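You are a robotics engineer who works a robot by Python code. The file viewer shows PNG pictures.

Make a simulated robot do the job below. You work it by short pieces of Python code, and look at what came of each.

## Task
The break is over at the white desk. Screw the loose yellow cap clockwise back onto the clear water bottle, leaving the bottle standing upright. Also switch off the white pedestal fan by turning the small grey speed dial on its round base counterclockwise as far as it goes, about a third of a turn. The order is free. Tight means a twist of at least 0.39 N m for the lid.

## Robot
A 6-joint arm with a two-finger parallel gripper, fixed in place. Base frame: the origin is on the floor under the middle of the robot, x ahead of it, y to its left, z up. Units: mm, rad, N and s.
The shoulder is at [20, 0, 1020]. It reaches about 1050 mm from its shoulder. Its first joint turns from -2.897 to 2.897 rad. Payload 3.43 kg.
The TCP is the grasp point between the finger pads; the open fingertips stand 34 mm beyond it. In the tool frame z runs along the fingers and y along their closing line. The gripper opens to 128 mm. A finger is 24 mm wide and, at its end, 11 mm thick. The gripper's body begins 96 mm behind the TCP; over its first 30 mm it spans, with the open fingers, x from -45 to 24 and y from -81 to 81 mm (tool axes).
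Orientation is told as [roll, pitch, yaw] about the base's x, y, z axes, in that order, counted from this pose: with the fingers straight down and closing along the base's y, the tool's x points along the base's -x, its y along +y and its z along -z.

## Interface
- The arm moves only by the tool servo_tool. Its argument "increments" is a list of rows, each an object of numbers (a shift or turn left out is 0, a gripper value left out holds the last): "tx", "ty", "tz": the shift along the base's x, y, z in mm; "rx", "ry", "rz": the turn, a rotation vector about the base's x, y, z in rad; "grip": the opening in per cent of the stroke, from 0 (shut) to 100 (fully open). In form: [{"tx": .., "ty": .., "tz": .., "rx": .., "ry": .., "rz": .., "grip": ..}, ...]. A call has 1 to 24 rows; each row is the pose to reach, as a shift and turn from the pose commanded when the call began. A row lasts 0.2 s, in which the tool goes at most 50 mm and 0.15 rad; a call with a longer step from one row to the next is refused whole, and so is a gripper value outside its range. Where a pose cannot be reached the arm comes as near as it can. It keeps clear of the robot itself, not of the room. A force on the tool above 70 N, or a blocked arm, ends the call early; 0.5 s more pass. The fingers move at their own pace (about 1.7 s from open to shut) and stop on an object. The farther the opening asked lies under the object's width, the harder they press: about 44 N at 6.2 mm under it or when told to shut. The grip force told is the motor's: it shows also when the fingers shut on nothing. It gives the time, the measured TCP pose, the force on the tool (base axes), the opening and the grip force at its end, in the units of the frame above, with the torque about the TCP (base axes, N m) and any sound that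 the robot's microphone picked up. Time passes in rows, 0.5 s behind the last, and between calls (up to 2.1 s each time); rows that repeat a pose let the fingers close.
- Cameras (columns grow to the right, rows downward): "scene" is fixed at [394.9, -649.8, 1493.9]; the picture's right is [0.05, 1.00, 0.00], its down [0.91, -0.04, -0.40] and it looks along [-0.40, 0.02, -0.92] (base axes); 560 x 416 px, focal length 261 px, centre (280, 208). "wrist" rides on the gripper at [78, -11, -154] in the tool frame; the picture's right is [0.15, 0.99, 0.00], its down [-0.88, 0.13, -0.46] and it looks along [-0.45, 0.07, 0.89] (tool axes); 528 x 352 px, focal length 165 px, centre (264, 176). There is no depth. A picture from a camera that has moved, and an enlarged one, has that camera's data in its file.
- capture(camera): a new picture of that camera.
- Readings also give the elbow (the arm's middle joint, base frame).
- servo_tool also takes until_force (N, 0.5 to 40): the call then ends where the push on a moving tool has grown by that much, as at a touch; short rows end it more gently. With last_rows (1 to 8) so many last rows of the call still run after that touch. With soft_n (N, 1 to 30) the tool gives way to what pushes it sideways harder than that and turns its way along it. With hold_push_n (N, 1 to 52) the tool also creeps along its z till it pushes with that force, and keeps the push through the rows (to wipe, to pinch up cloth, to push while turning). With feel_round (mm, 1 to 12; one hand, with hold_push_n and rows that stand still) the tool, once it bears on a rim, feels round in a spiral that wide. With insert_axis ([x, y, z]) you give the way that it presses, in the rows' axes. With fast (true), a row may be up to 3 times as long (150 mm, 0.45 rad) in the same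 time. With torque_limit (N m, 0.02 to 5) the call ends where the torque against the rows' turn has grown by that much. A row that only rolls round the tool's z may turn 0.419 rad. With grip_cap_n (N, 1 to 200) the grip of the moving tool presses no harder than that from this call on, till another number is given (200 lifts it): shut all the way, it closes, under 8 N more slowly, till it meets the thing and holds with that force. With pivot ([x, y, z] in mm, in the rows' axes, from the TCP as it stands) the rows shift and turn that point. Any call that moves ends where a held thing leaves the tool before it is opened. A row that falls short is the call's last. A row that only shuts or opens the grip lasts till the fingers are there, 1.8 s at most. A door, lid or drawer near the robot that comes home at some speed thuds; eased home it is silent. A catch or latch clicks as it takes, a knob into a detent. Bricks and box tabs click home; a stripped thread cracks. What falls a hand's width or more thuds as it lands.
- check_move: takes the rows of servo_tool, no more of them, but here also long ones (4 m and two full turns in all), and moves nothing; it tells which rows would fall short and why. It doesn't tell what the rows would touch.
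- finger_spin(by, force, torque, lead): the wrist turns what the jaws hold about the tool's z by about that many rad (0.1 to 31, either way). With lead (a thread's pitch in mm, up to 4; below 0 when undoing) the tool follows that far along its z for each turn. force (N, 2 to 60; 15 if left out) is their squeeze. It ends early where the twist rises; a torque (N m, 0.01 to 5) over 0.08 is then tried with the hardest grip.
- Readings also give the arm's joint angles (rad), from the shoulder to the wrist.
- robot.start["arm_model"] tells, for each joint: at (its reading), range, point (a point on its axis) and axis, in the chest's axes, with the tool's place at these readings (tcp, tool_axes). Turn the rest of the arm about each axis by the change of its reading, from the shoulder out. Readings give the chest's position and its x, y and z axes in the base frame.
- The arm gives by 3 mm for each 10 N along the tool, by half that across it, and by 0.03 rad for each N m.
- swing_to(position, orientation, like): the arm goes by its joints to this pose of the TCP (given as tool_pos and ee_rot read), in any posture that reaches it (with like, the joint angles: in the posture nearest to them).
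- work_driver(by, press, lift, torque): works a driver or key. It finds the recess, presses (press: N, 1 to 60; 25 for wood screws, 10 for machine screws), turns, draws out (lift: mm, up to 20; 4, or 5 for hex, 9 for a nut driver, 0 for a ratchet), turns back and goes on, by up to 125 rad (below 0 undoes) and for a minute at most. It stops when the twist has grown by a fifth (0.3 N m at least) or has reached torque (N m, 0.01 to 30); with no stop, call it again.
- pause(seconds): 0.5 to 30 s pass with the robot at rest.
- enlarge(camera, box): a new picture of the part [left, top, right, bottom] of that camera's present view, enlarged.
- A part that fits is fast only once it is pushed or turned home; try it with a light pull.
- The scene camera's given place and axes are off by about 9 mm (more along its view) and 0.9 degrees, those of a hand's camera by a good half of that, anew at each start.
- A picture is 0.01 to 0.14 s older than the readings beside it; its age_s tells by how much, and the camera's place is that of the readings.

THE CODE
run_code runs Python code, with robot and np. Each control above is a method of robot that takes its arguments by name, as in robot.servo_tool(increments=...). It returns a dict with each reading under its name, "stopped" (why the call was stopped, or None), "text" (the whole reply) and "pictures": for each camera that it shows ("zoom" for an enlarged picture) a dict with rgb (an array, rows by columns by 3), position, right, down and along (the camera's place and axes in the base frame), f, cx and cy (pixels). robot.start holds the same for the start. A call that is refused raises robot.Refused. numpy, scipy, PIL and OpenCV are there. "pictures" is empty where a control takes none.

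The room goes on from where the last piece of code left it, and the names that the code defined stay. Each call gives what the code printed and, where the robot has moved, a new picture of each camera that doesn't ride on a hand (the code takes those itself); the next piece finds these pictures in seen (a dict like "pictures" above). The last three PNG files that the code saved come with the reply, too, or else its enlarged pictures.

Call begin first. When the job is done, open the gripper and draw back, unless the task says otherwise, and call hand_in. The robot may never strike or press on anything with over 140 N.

Request:
begin()

```text
The code runs in /workdir/runs/start0.
time: 0.0
tool_pos: [58.1, -543.3, 1120.3]
ee_rot: [-0.002, 0.001, -0.002]
contact_force: [0.0, 0.8, 0.4]
ft_torque: [-0.02, 0.0, 0.0]
finger_gap: 128.2
finger_force: 0.1
joint angles: [1.501, 0.262, 0.0, 1.463, 0.0, 1.415, -1.501]
elbow: [29.0, -141.4, 1393.4]
chest position: [0.6, -0.3, 1017.7]
chest axes: [[1.0, 0.0002, 0.0], [-0.0002, 1.0, 0.0], [0.0, 0.0, 1.0]]
at 0 s; pictures: scene
```

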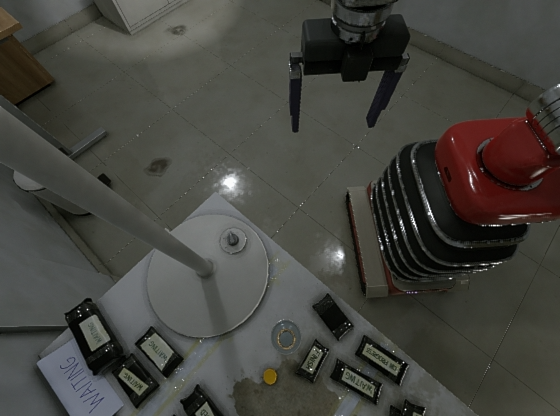

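```python
import json
print({k:(v if k!='pictures' else list(v)) for k,v in robot.start.items()})
from PIL import Image
def save(p,name,s=1):
    im=Image.fromarray(p['rgb'])
    if s!=1: im=im.resize((int(im.width*s),int(im.height*s)),Image.LANCZOS)
    im.save(name)
r=robot.enlarge(camera='scene',box=[200,280,340,400]); print(r['text']); save(r['pictures']['zoom'],'a.png')
r=robot.enlarge(camera='scene',box=[190,200,290,280]); save(r['pictures']['zoom'],'b.png')
r=robot.capture(camera='wrist'); save(r['pictures']['wrist'],'c.png',2)
print({k:v for k,v in r['pictures']['wrist'].items() if k!='rgb'})
```

```text
{'stopped': None, 'text': 'time: 0.0\ntool_pos: [58.1, -543.3, 1120.3]\nee_rot: [-0.002, 0.001, -0.002]\ncontact_force: [0.0, 0.8, 0.4]\nft_torque: [-0.02, 0.0, 0.0]\nfinger_gap: 128.2\nfinger_force: 0.1\njoint angles: [1.501, 0.262, 0.0, 1.463, 0.0, 1.415, -1.501]\nelbow: [29.0, -141.4, 1393.4]\nchest position: [0.6, -0.3, 1017.7]\nchest axes: [[1.0, 0.0002, 0.0], [-0.0002, 1.0, 0.0], [0.0, 0.0, 1.0]]', 'time': 0.0, 'tool_pos': [58.1, -543.3, 1120.3], 'ee_rot': [-0.002, 0.001, -0.002], 'contact_force': [0.0, 0.8, 0.4], 'ft_torque': [-0.02, 0.0, 0.0], 'finger_gap': 128.2, 'finger_force': 0.1, 'joint angles': [1.501, 0.262, 0.0, 1.463, 0.0, 1.415, -1.501], 'elbow': [29.0, -141.4, 1393.4], 'chest position': [0.6, -0.3, 1017.7], 'chest axes': [[1.0, 0.0002, 0.0], [-0.0002, 1.0, 0.0], [0.0, 0.0, 1.0]], 'pictures': ['scene', 'wrist'], 'arm_model': {'at': [1.50046, 0.2618, 0.0, 1.46241, 0.00035, 1.41546, -1.50063], 'range': [[-2.86234, 2.86234], [-1.46608, 2.05949], [0.0, 0.0], [0.03491, 2.56563], [-2.86234, 2.86234], [-2.00713, 2.00713], [-3.00197, 3.00197]], 'point': [[20.0, 0.0, -173.5], [20.0, 0.0, 1.5], [22.1, -30.8, 116.9], [29.9, -141.4, 375.9], [39.3, -274.2,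 395.9], [58.2, -543.4, 354.2], [58.3, -543.6, 284.2]], 'axis': [[0.0, 0.0, -1.0], [0.9975, 0.0703, 0.0], [0.0, 0.0, 0.0], [0.9975, 0.0703, 0.0], [0.0695, -0.9858, -0.1528], [0.9975, 0.0703, 0.0003], [0.0005, -0.002, -1.0]], 'slides': [False, False, False, False, False, False, False], 'tcp': [58.4, -543.9, 103.2], 'tool_axes': [[-1.0, -0.0001, -0.0005], [-0.0001, 1.0, -0.002], [0.0005, -0.002, -1.0]]}}
3.47 times; it has an f, cx and cy of its own
{'position': array([ -18.7, -555.7, 1272.9]), 'right': array([-0.1469,  0.9892, -0.0027]), 'down': array([0.8799, 0.1319, 0.4565]), 'along': array([ 0.452 ,  0.0647, -0.8897]), 'f': 164.6, 'cx': 264.0, 'cy': 176.0, 'age_s': 0.026}
at 3 s; pictures: a.png, b.png, c.png
```

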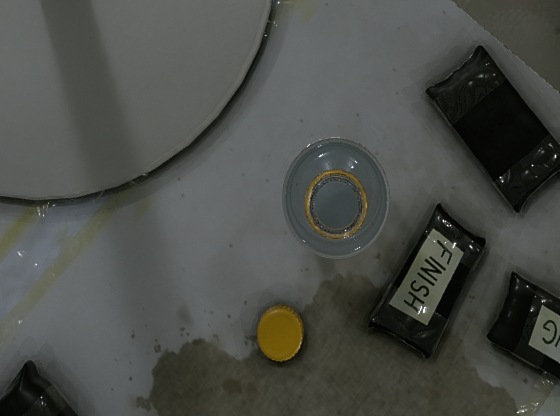

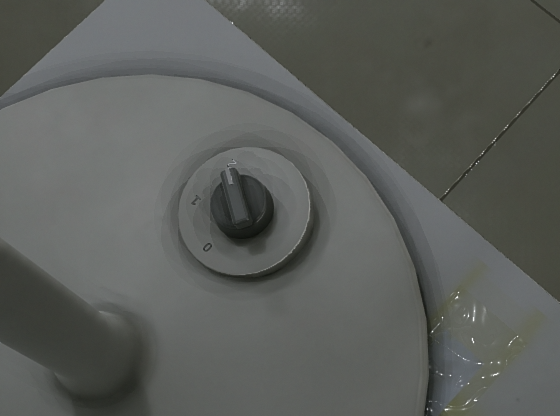

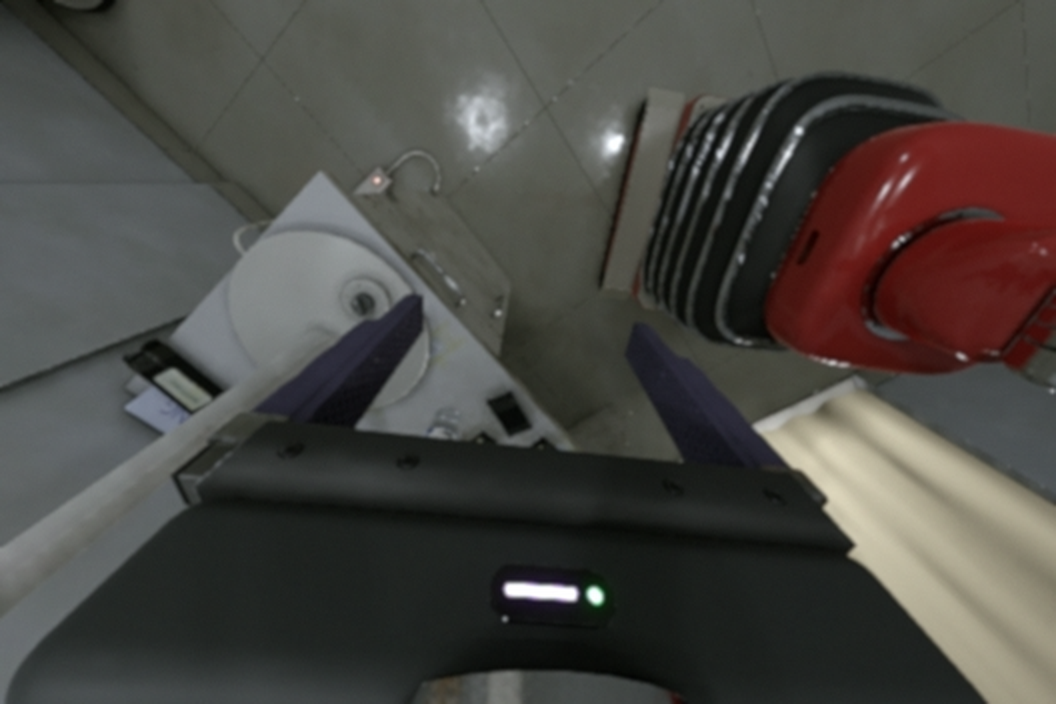

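```python
S=robot.start['pictures']['scene']; W0=r['pictures']['wrist']
def ray(p,u,v):
    d=np.array(p['along'])+np.array(p['right'])*(u-p['cx'])/p['f']+np.array(p['down'])*(v-p['cy'])/p['f']
    return np.array(p['position'],float),d/np.linalg.norm(d)
def tri(*rays):
    A=np.zeros((3,3));b=np.zeros(3)
    for o,d in rays:
        M=np.eye(3)-np.outer(d,d);A+=M;b+=M@o
    x=np.linalg.solve(A,b)
    return x.round(1),[round(float(np.linalg.norm(np.cross(x-o,d))),1) for o,d in rays]
def onz(rr,z):
    o,d=rr; return (o+d*(z-o[2])/d[2]).round(1)
def proj(p,x):
    q=np.array(x,float)-p['position']; z=q@p['along']
    return np.array([p['cx']+p['f']*(q@p['right'])/z,p['cy']+p['f']*(q@p['down'])/z])
print({k:v for k,v in S.items() if k!='rgb'})
print('dial',tri(ray(S,233,239),ray(W0,181.5,151.5)))
print('corner',tri(ray(S,216,192.5),ray(W0,160.5,85.5)))
print('black',tri(ray(S,333,317),ray(W0,254.5,206.5)))
print('polebase',tri(ray(S,207,268),ray(W0,160,170)))
for z in (700,720,750):
    print(z,'cap',onz(ray(S,270,376),z),'bottle',onz(ray(S,286,336),z),onz(ray(S,207,268),z))
save(S,'a.png',2)
r=robot.enlarge(camera='wrist',box=[100,80,300,230]); save(r['pictures']['zoom'],'b.png')
```

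```text
{'position': array([ 394.9, -649.8, 1493.9]), 'right': array([0.0479, 0.9989, 0.    ]), 'down': array([ 0.9141, -0.0438, -0.4032]), 'along': array([-0.4027,  0.0193, -0.9151]), 'f': 261.1, 'cx': 280.0, 'cy': 208.0, 'age_s': 0.079}
dial (array([ 176. , -772.5,  803.8]), [4.2, 4.2])
corner (array([   9.4, -834.7,  763.8]), [2.4, 2.4])
black (array([ 385. , -523.3,  756.8]), [12.2, 12.2])
polebase (array([ 250. , -842.2,  801.7]), [7.4, 7.4])
700 cap [ 519.  -681.7  700. ] bottle [ 428.1 -635.   700. ] [ 232.6 -862.5  700. ]
720 cap [ 515.9 -680.9  720. ] bottle [ 427.3 -635.3  720. ] [ 236.7 -857.2  720. ]
750 cap [ 511.2 -679.7  750. ] bottle [ 426.  -635.9  750. ] [ 242.8 -849.1  750. ]
at 5 s; pictures: a.png, b.png
```

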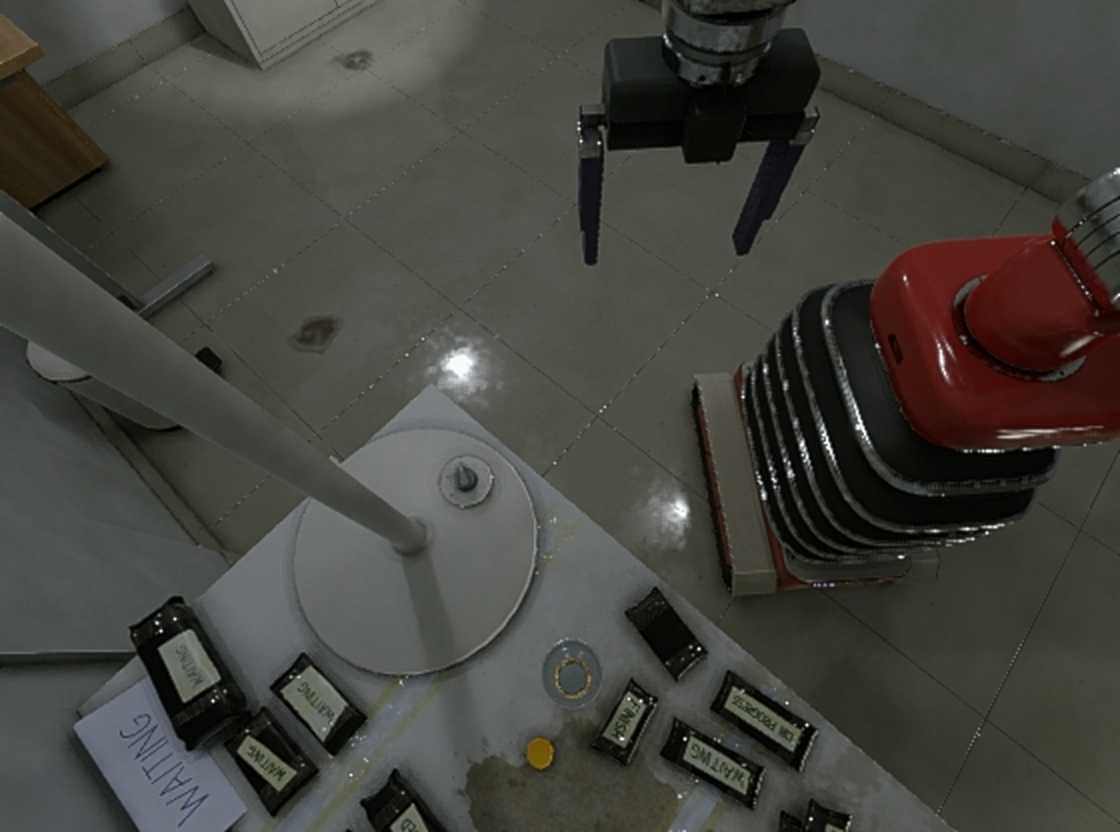

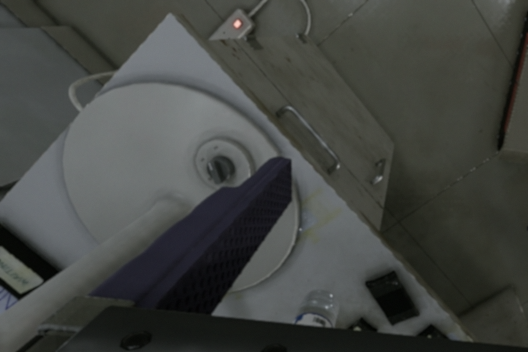

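```python
from scipy.spatial.transform import Rotation as Rot
R0=np.diag([-1.,1,-1])
def Rof(e): return Rot.from_euler('xyz',e).as_matrix()@R0
st={'last':robot.start}
def upd(r,show=True):
    st['last']=r
    if show: print('t',r['time'],'pos',r['tool_pos'],'rot',r['ee_rot'],'F',r['contact_force'],'T',r['ft_torque'],'gap',r['finger_gap'],r['finger_force'],'stop',r['stopped'],'q',r['joint angles'])
    return r
def rows_to(pos=None,eul=None,grip=None,step=30,astep=0.12,hold=1):
    L=st['last']; p0=np.array(L['tool_pos']); 
    dp=np.zeros(3) if pos is None else np.array(pos,float)-p0
    rv=np.zeros(3) if eul is None else Rot.from_matrix(Rof(eul)@Rof(L['ee_rot']).T).as_rotvec()
    return mkrows(dp,rv,grip,step,astep,hold)
def mkrows(dp,rv=(0,0,0),grip=None,step=30,astep=0.12,hold=1):
    dp=np.array(dp,float);rv=np.array(rv,float)
    n=max(1,int(np.ceil(max(np.linalg.norm(dp)/step,np.linalg.norm(rv)/astep))))
    rows=[]
    for i in list(range(1,n+1))+[n]*hold:
        a=i/n; d=dict(zip(['tx','ty','tz','rx','ry','rz'],[float(x) for x in np.r_[dp*a,rv*a]]))
        if grip is not None: d['grip']=float(grip)
        rows.append(d)
    return rows[:24] if n<=24 else None
def goto(pos=None,eul=None,grip=None,step=30,astep=0.12,hold=1,**k):
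    return upd(robot.servo_tool(increments=rows_to(pos,eul,grip,step,astep,hold),**k))
def rel(dp=(0,0,0),rv=(0,0,0),grip=None,step=30,astep=0.12,hold=1,**k):
    return upd(robot.servo_tool(increments=mkrows(dp,rv,grip,step,astep,hold),**k))
def cap(c='wrist'): return robot.capture(camera=c)['pictures'][c]
def zoom(c,box): return robot.enlarge(camera=c,box=[int(b) for b in box])['pictures']['zoom']
print(robot.check_move(increments=rows_to([100,-600,1180],[-1.3,0,0]))['text'])
```

```text
every row is in reach
at 7 s; pictures: scene
```

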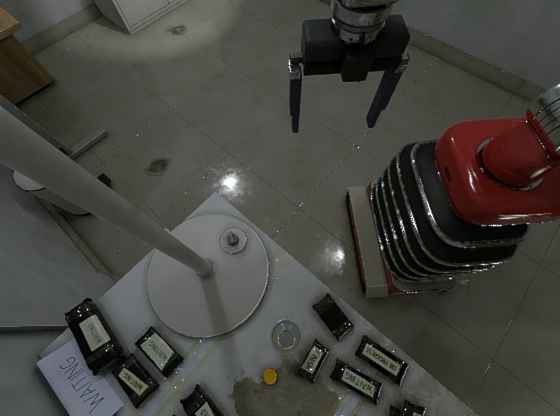

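```python
goto([100,-600,1150],[-1.3,0,0])
W1=cap(); print({k:v for k,v in W1.items() if k!='rgb'}); save(W1,'a.png',2)
```

```text
t 13.1 pos [100.7, -600.9, 1150.9] rot [-1.298, -0.001, -0.002] F [-0.7, 0.3, 0.0] T [0.0, 0.01, -0.01] gap 128.2 0.0 stop None q [1.349, -0.056, 0.0, 2.244, -2.562, 0.4, 1.089]
{'position': array([  24.1, -456. , 1202.4]), 'right': array([-0.1463,  0.2662, -0.9528]), 'down': array([ 0.8817,  0.4717, -0.0036]), 'along': array([ 0.4485, -0.8406, -0.3037]), 'f': 164.6, 'cx': 264.0, 'cy': 176.0, 'age_s': 0.03}
at 13 s; pictures: scene, a.png
```

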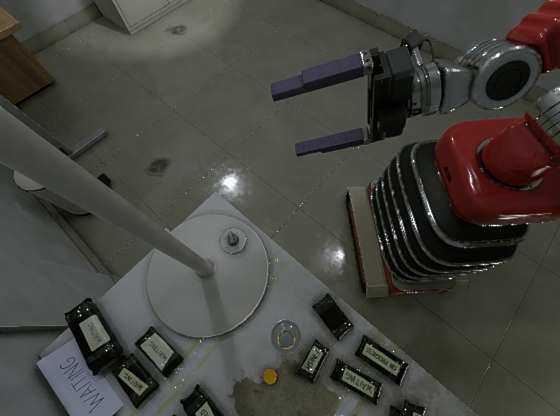

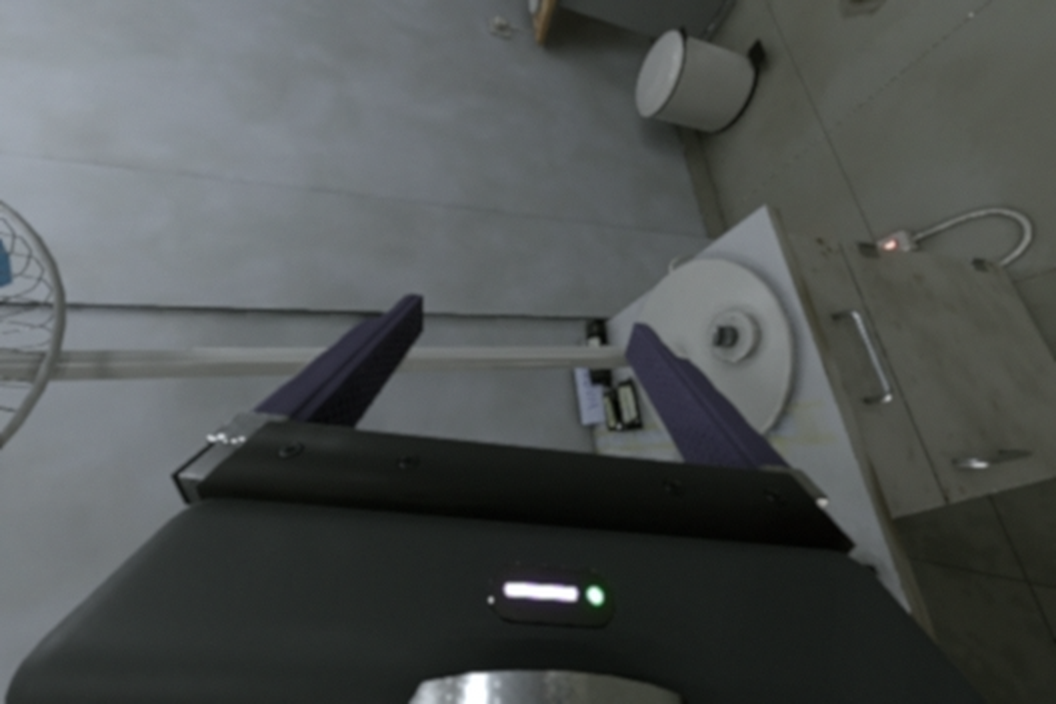

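```python
print('dial',tri(ray(S,233,239),ray(W0,181.5,151.5),ray(W1,362,168)))
print('corner',tri(ray(S,216,192.5),ray(W0,160.5,85.5),ray(W1,382.5,103)))
goto([58,-543,1120],[0,0,0])
goto([380,-590,1120],[0,0,0])
W2=cap(); save(W2,'a.png',2)
Z2=zoom('wrist',[180,110,330,230]); save(Z2,'b.png',1.5)
```

```text
dial (array([ 173.6, -773.9,  804.7]), [6.8, 2.3, 5.6])
corner (array([   6.9, -835.6,  763.1]), [4.1, 2.3, 4.3])
t 19.0 pos [57.2, -542.5, 1121.0] rot [-0.004, -0.002, 0.001] F [0.6, 0.2, 0.2] T [0.01, 0.03, -0.04] gap 128.2 0.0 stop None q [1.503, 0.257, 0.0, 1.468, 0.003, 1.412, -1.503]
t 21.8 pos [381.8, -590.7, 1116.6] rot [0.006, 0.006, 0.001] F [0.1, 0.4, 0.0] T [0.01, 0.04, 0.01] gap 128.2 0.0 stop None q [1.023, 0.742, 0.0, 0.719, 0.0, 1.686, -1.023]
at 23 s; pictures: scene, a.png, b.png
```

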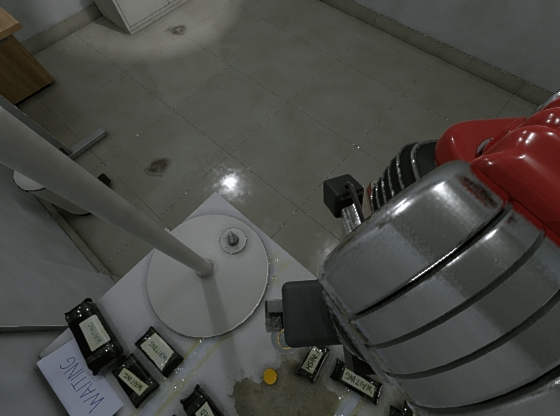

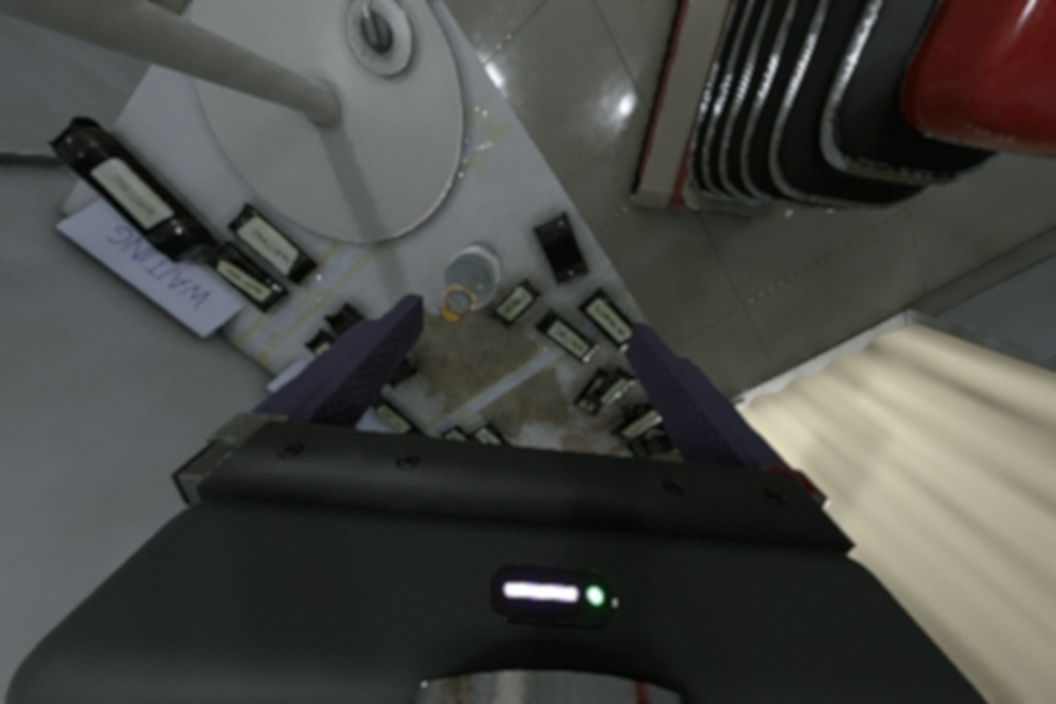

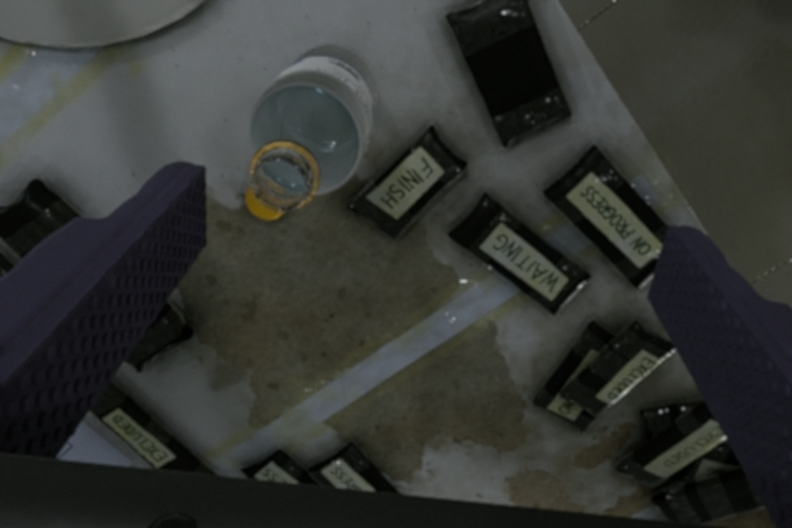

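```python
print('ring',tri(ray(S,286.15,338.85),ray(Z2,284/1.5,175/1.5)))
print('cap',tri(ray(S,270,376.2),ray(Z2,265/1.5,201/1.5)))
upd(robot.pause(seconds=0.5))
for tgt in ([400,-600,960],):
    print(robot.check_move(increments=rows_to([330,-560,1040],[0,-0.6,0]))['text'])
```

```text
ring (array([ 417.9, -646.6,  958.9]), [7.9, 7.9])
cap (array([ 501.4, -686.2,  783.7]), [9.2, 9.2])
t 25.2 pos [381.8, -590.8, 1116.2] rot [0.006, 0.004, 0.001] F [-0.1, -0.8, 1.0] T [-0.03, 0.0, -0.02] gap 128.2 0.1 stop None q [1.023, 0.74, 0.0, 0.724, 0.002, 1.682, -1.023]
every row is in reach
at 26 s; pictures: scene
```

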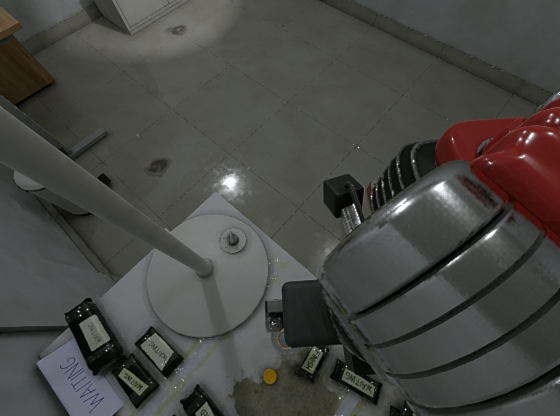

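```python
views=[]
def snap(pts=(),half=44,tag=''):
    r=robot.capture(camera='wrist'); W=r['pictures']['wrist']
    v={'W':W,'pos':np.array(st['last']['tool_pos']),'rot':np.array(st['last']['ee_rot']),'Z':[]}
    if 'tool_pos' in r: v['pos']=np.array(r['tool_pos']);v['rot']=np.array(r['ee_rot'])
    for x in pts:
        u,w=proj(W,x); hv=half*2/3
        u=np.clip(u,half,528-half); w=np.clip(w,hv,352-hv)
        v['Z'].append(zoom('wrist',[u-half,w-hv,u+half,w+hv]))
    views.append(v); return v
RING=np.array([418,-646,959.]); CAP=np.array([503,-686,775.])
goto([280,-590,1080],[0,-0.3,0])
print(robot.check_move(increments=rows_to([280,-600,960],[0,-0.9,0]))['text'])
goto([280,-600,960],[0,-0.9,0],hold=3)
v=snap([RING,CAP])
save(v['W'],'a.png',2); save(v['Z'][0],'b.png',1.5); save(v['Z'][1],'c.png',1.5)
```

```text
t 29.0 pos [278.0, -589.2, 1081.0] rot [-0.009, -0.307, 0.004] F [-0.7, 0.8, 0.1] T [0.01, -0.02, 0.01] gap 128.2 0.2 stop None q [1.271, 0.461, 0.0, 1.3, 0.302, 1.293, -1.346]
every row is in reach
t 30.9 pos [279.9, -599.3, 962.2] rot [0.006, -0.9, -0.002] F [0.3, 0.8, 0.2] T [0.0, -0.02, 0.03] gap 128.2 0.1 stop None q [1.466, 0.6, 0.0, 1.609, 1.045, 1.124, -2.049]
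at 32 s; pictures: scene, a.png, b.png, c.png
```

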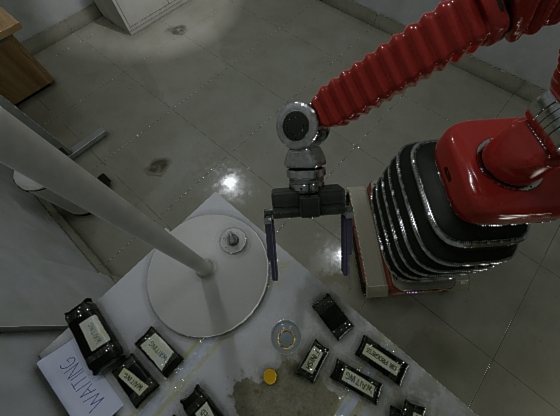

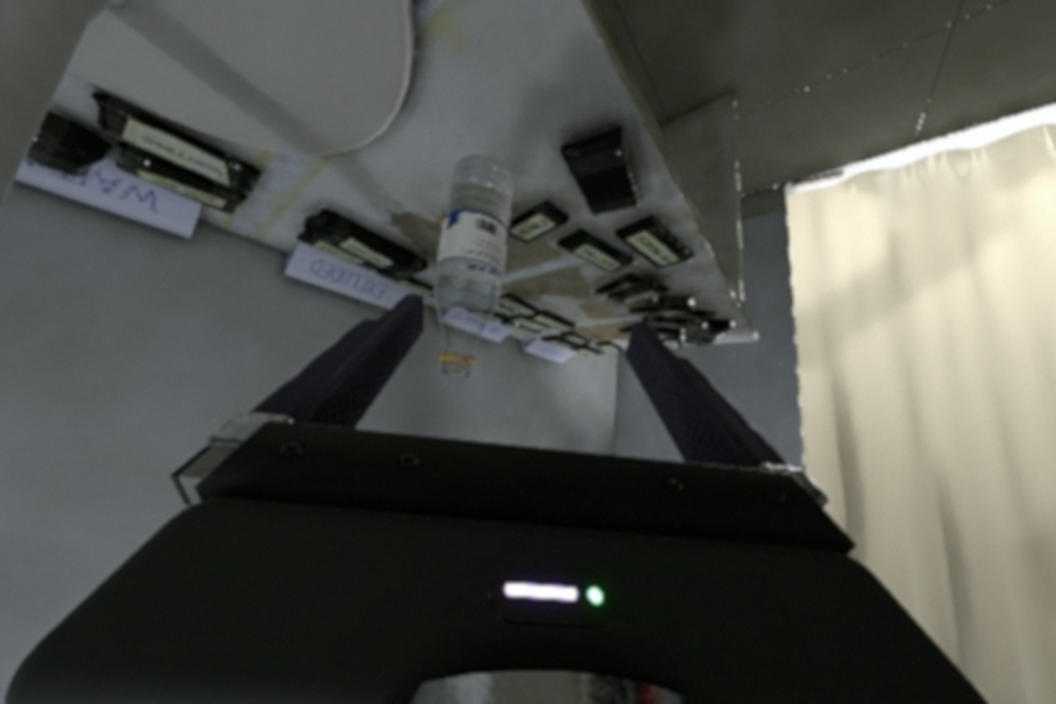

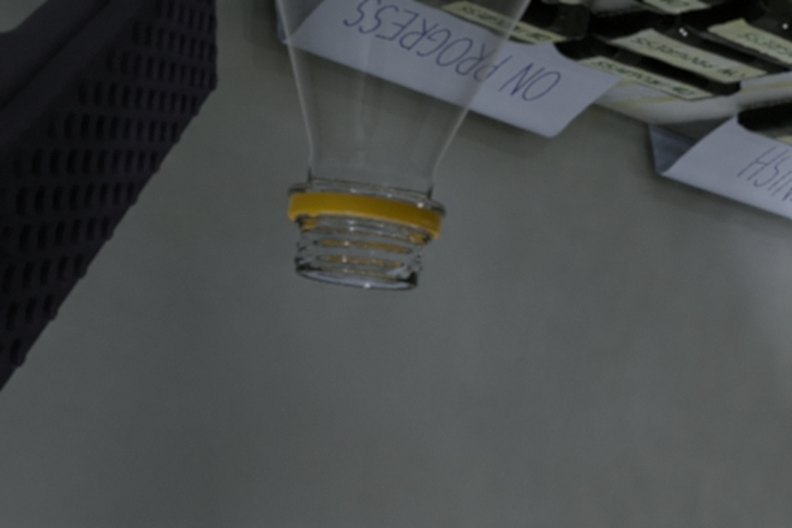

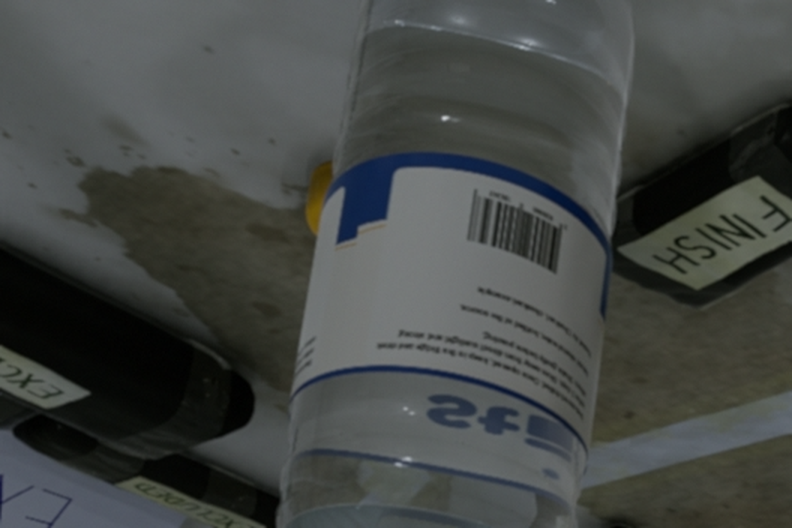

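```python
goto([300,-600,1060],[0,-0.3,0])
goto([418,-646,1040],[0,0,0],hold=3)
v=snap([RING,CAP]); ims=[v['Z']]
for yaw in (1.5,):
    goto([418,-646,1040],[0,0,yaw],astep=0.14,hold=3); v=snap([RING,CAP]); ims.append(v['Z'])
goto([418,-646,1040],[0,0,0],astep=0.14)
for yaw in (-1.5,-3.0):
    goto([418,-646,1040],[0,0,yaw],astep=0.14,hold=3); v=snap([RING,CAP]); ims.append(v['Z'])
def grid(L,name,s=1):
    a=np.vstack([np.hstack([p['rgb'] for p in row]) for row in L]); save({'rgb':a},name,s)
grid([[ims[0][0],ims[1][0]],[ims[2][0],ims[3][0]]],'a.png')
grid([[ims[0][1],ims[1][1]],[ims[2][1],ims[3][1]]],'b.png')
grid([[views[1]['W'],views[2]['W']],[views[3]['W'],views[4]['W']]],'c.png')
```

```text
t 35.6 pos [300.7, -601.5, 1060.0] rot [0.001, -0.294, -0.003] F [0.8, 0.2, -0.7] T [0.0, 0.01, -0.03] gap 128.2 0.1 stop None q [1.237, 0.527, 0.0, 1.25, 0.291, 1.278, -1.307]
t 37.9 pos [417.6, -645.2, 1040.2] rot [-0.001, -0.006, -0.001] F [-0.2, -1.2, 0.5] T [0.02, 0.02, 0.0] gap 128.2 0.0 stop None q [1.021, 1.089, 0.0, 0.271, 0.003, 1.777, -1.018]
t 41.8 pos [417.7, -645.3, 1039.0] rot [0.002, 0.002, 1.498] F [1.1, -0.1, -0.4] T [0.01, 0.03, 0.03] gap 128.2 0.0 stop None q [1.018, 1.117, 0.0, 0.218, -0.002, 1.806, -2.519]
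t 43.7 pos [417.7, -644.7, 1039.6] rot [0.003, 0.001, 1.021] F [0.3, -0.1, -0.8] T [0.0, 0.03, 0.02] gap 128.2 0.0 stop None q [1.018, 1.114, 0.0, 0.225, -0.002, 1.803, -2.04]
t 48.5 pos [417.4, -644.5, 1039.1] rot [-0.004, -0.003, -1.496] F [0.4, -1.0, 0.8] T [0.02, -0.01, -0.04] gap 128.2 0.0 stop None q [1.018, 1.091, 0.0, 0.271, -0.003, 1.78, 0.476]
t 50.5 pos [416.0, -645.5, 1039.1] rot [0.005, 0.0, -2.113] F [0.0, 0.2, 0.6] T [-0.02, 0.0, -0.03] gap 128.2 0.1 stop None q [1.021, 1.1, 0.0, 0.251, 0.002, 1.787, 1.094]
at 51 s; pictures: scene, a.png, b.png, c.png
```

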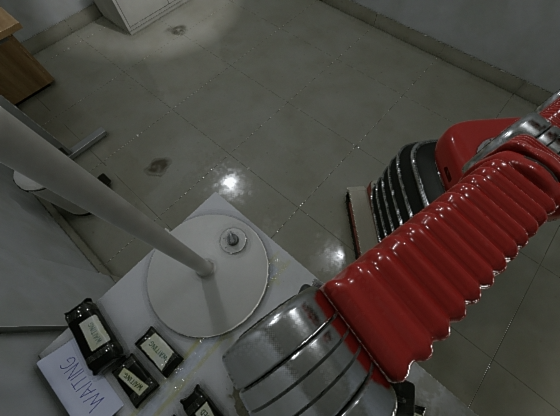

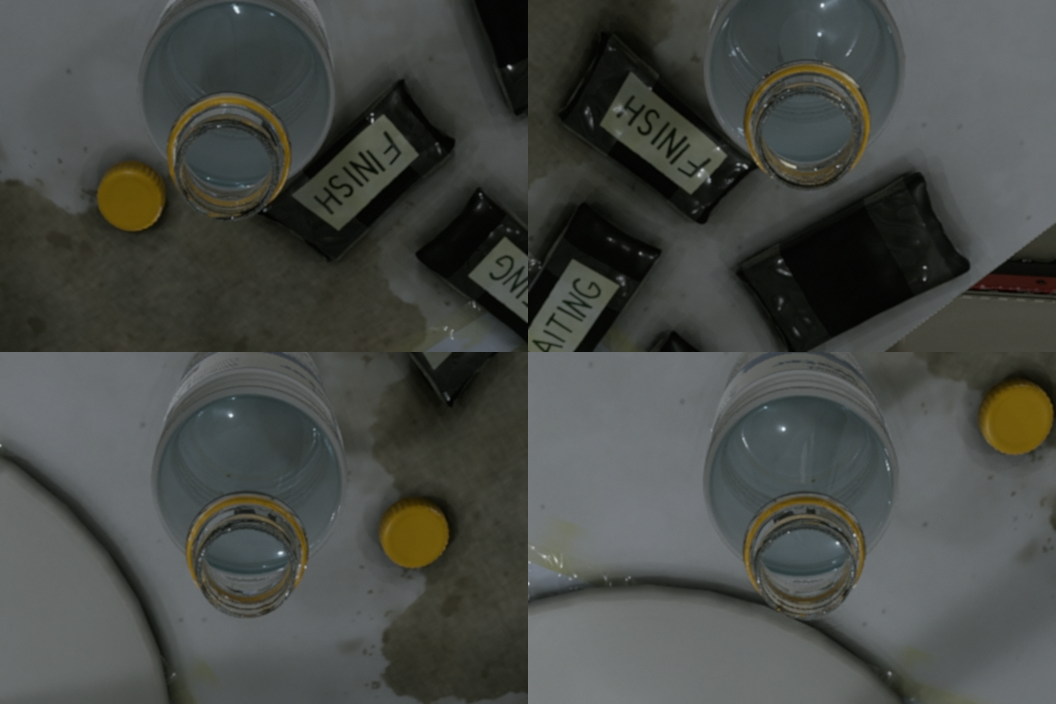

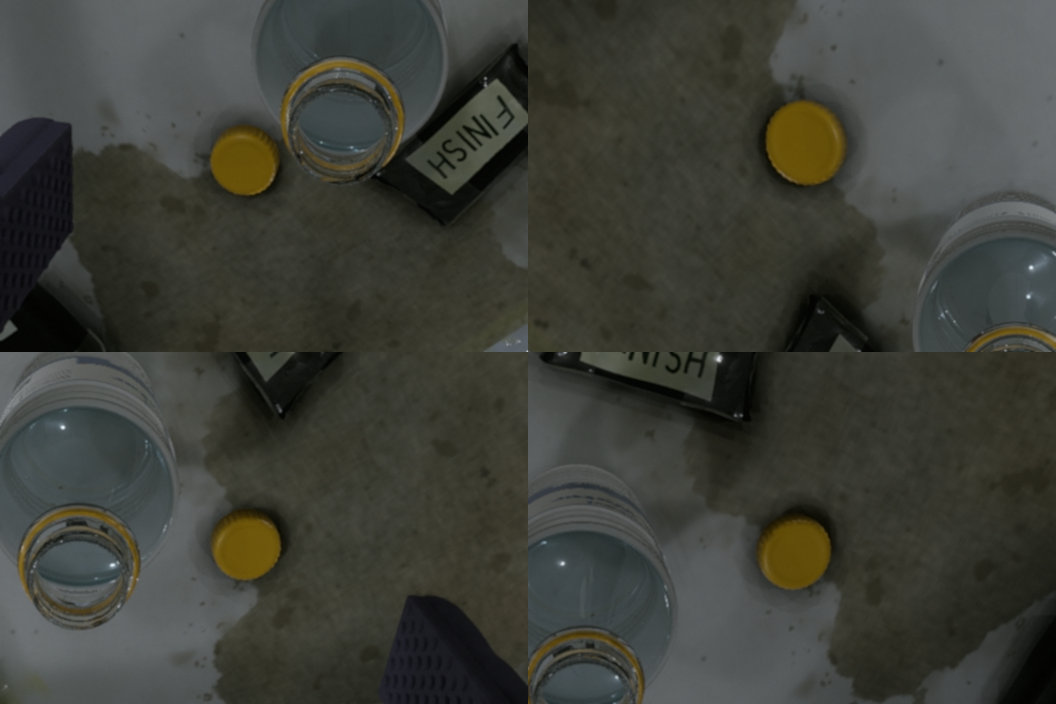

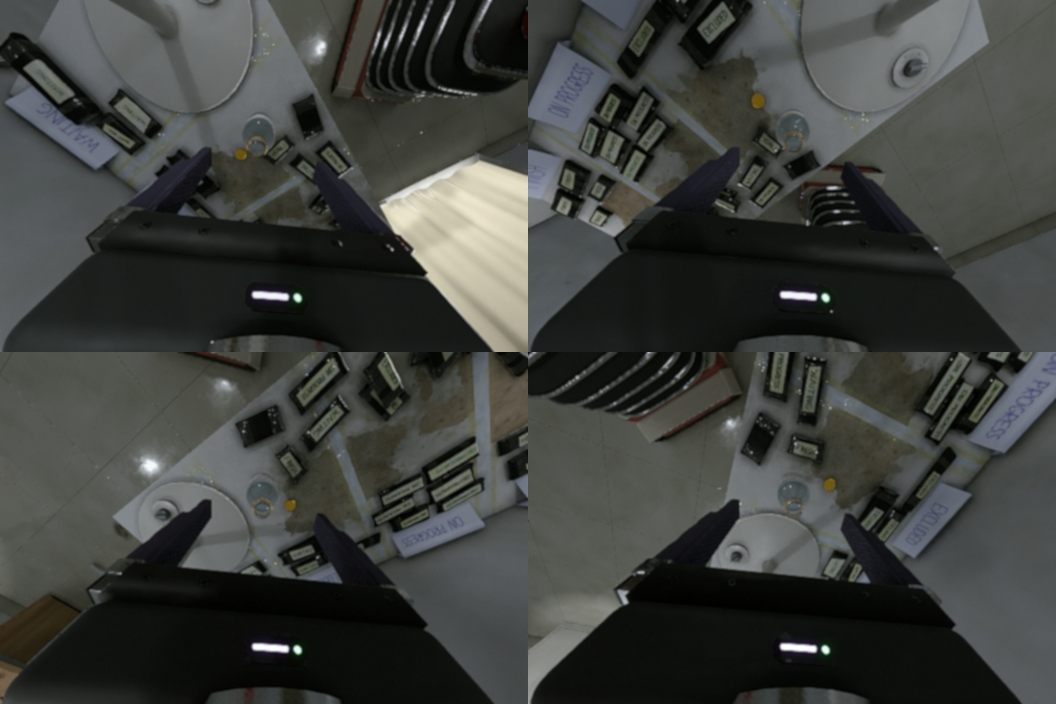

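```python
import time, cv2
def tiles():
    T=[]
    for j in range(2):
        for i in range(3):
            T.append(zoom('wrist',[i*176,j*117,i*176+176,j*117+117]))
    rgb=np.vstack([np.hstack([T[j*3+i]['rgb'] for i in range(3)]) for j in range(2)])
    return T,rgb
cal=[]
def calshot():
    T,rgb=tiles(); v=snap([RING,CAP]); v['T']=T; v['mos']=rgb; cal.append(v)
t0=time.time()
goto([395,-610,1035],[0,0,-2.2],hold=2)
goto([395,-610,1035],[0,0,-3.1],astep=0.14,hold=3); calshot()
goto([395,-610,1035],[0,0,-1.5],astep=0.14,hold=3); calshot()
goto([395,-610,1035],[0,0,0],astep=0.14,hold=3); calshot()
goto([395,-610,1035],[0,0,1.5],astep=0.14,hold=3); calshot()
print(time.time()-t0)
print([(t['f'],t['cx'],t['cy'],t['rgb'].shape) for t in cal[0]['T']])
save({'rgb':cal[3]['mos']},'a.png')
```

```text
t 54.5 pos [397.4, -609.3, 1036.1] rot [0.001, 0.002, -2.196] F [-0.5, 0.0, -0.7] T [0.01, 0.0, 0.01] gap 128.2 0.0 stop None q [1.018, 0.798, 0.0, 0.824, 0.002, 1.52, 1.178]
t 56.6 pos [393.1, -610.0, 1034.8] rot [-0.005, -0.001, -3.102] F [0.4, 0.0, 0.3] T [-0.01, -0.01, 0.01] gap 128.2 0.2 stop None q [1.023, 0.794, 0.0, 0.838, 0.002, 1.513, 2.079]
t 62.0 pos [395.4, -610.1, 1033.8] rot [-0.002, -0.001, -1.5] F [0.0, 0.1, -0.2] T [-0.01, 0.0, 0.01] gap 128.2 0.1 stop None q [1.018, 0.794, 0.0, 0.836, -0.002, 1.51, 0.483]
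t 67.1 pos [395.1, -609.5, 1034.5] rot [-0.001, 0.0, -0.002] F [-0.2, 0.5, 0.4] T [-0.01, 0.01, 0.0] gap 128.2 0.1 stop None q [1.019, 0.798, 0.0, 0.827, 0.0, 1.517, -1.019]
t 72.2 pos [395.4, -609.7, 1035.0] rot [0.006, 0.002, 1.504] F [-0.2, -0.5, -0.9] T [-0.01, 0.0, 0.01] gap 128.2 0.1 stop None q [1.018, 0.801, 0.0, 0.82, -0.005, 1.524, -2.522]
60.24350953102112
[(493.8, 792.0, 528.0, (352, 528, 3)), (493.8, 264.0, 528.0, (352, 528, 3)), (493.8, -264.0, 528.0, (352, 528, 3)), (493.8, 792.0, 177.5, (352, 528, 3)), (493.8, 264.0, 177.5, (352, 528, 3)), (493.8, -264.0, 177.5, (352, 528, 3))]
at 74 s; pictures: scene, a.png
```

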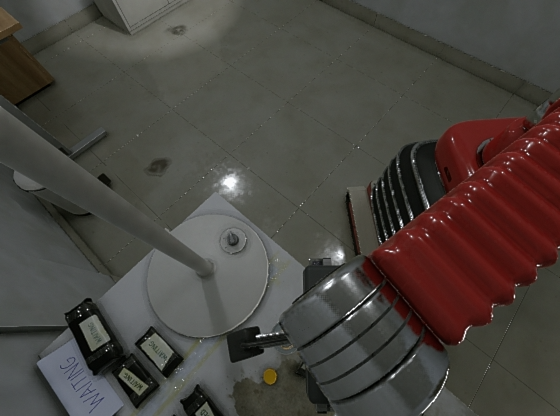

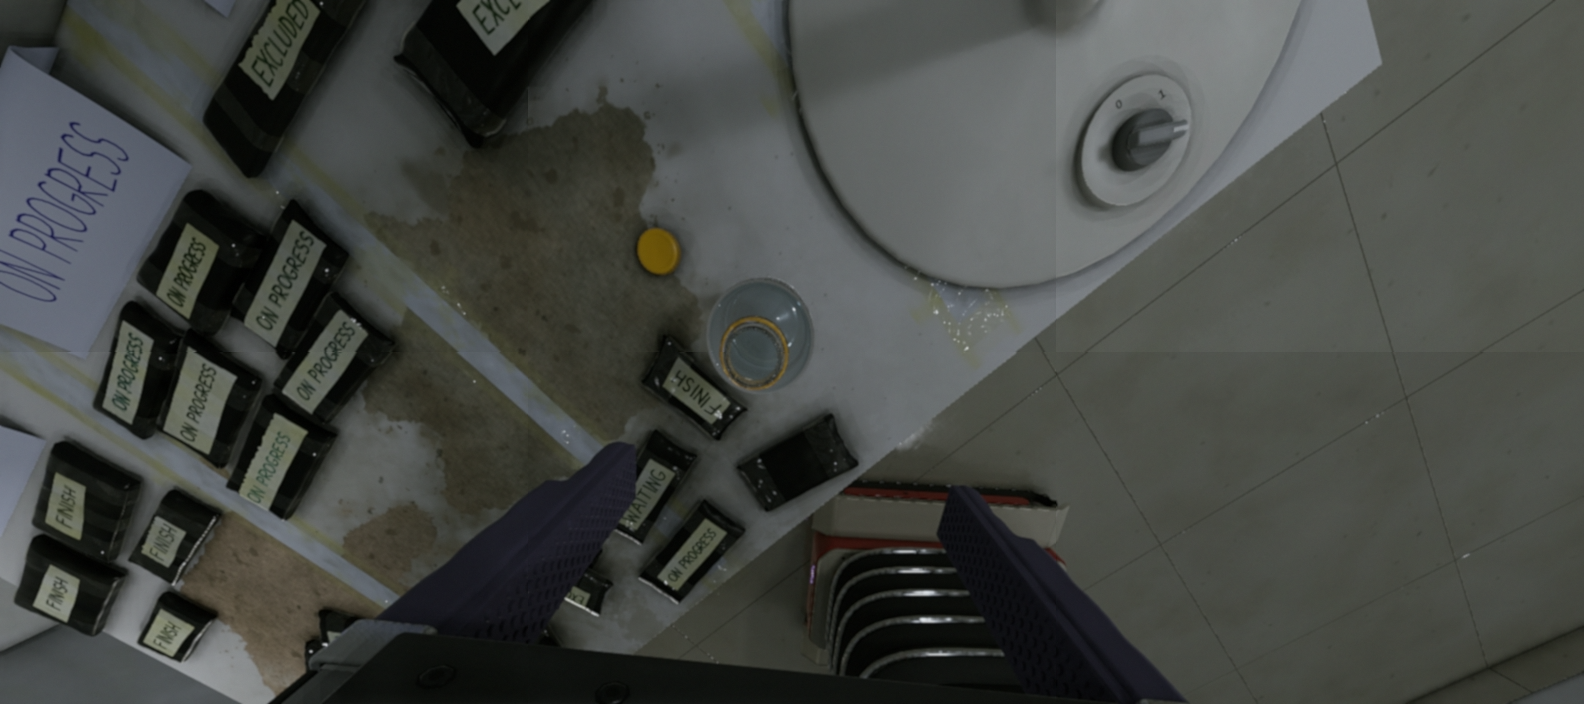

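```python
goto([360,-560,1040],[0,0,0],astep=0.14,hold=1)
goto([300,-540,960],[0,-0.4,0],hold=3); calshot()
goto([400,-480,980],[0,-0.0,-0.8],hold=1)
goto([450,-480,940],[0,-0.3,-1.5],hold=3); calshot()
save({'rgb':cal[4]['mos']},'a.png');save({'rgb':cal[5]['mos']},'b.png')
```

```text
t 79.0 pos [358.9, -559.9, 1040.2] rot [-0.006, 0.0, -0.004] F [-0.1, 0.7, -0.7] T [0.0, 0.02, 0.01] gap 128.2 0.0 stop None q [1.026, 0.579, 0.0, 1.185, -0.003, 1.372, -1.023]
t 80.6 pos [298.7, -542.1, 960.5] rot [0.002, -0.405, 0.0] F [-0.2, 0.0, 0.2] T [0.0, -0.01, 0.0] gap 128.2 0.0 stop None q [1.25, 0.44, 0.0, 1.667, 0.476, 0.958, -1.513]
t 85.1 pos [401.2, -479.3, 979.5] rot [-0.005, 0.002, -0.795] F [-0.3, -0.4, 0.4] T [0.04, 0.0, -0.03] gap 128.2 0.0 stop None q [0.897, 0.499, 0.0, 1.47, -0.005, 1.175, -0.098]
t 87.3 pos [451.3, -479.7, 940.1] rot [0.006, -0.3, -1.498] F [-0.1, 0.0, 0.4] T [0.01, 0.02, -0.02] gap 128.2 0.1 stop None q [0.763, 0.485, 0.0, 1.621, -0.267, 0.824, 0.895]
at 89 s; pictures: scene, a.png, b.png
```

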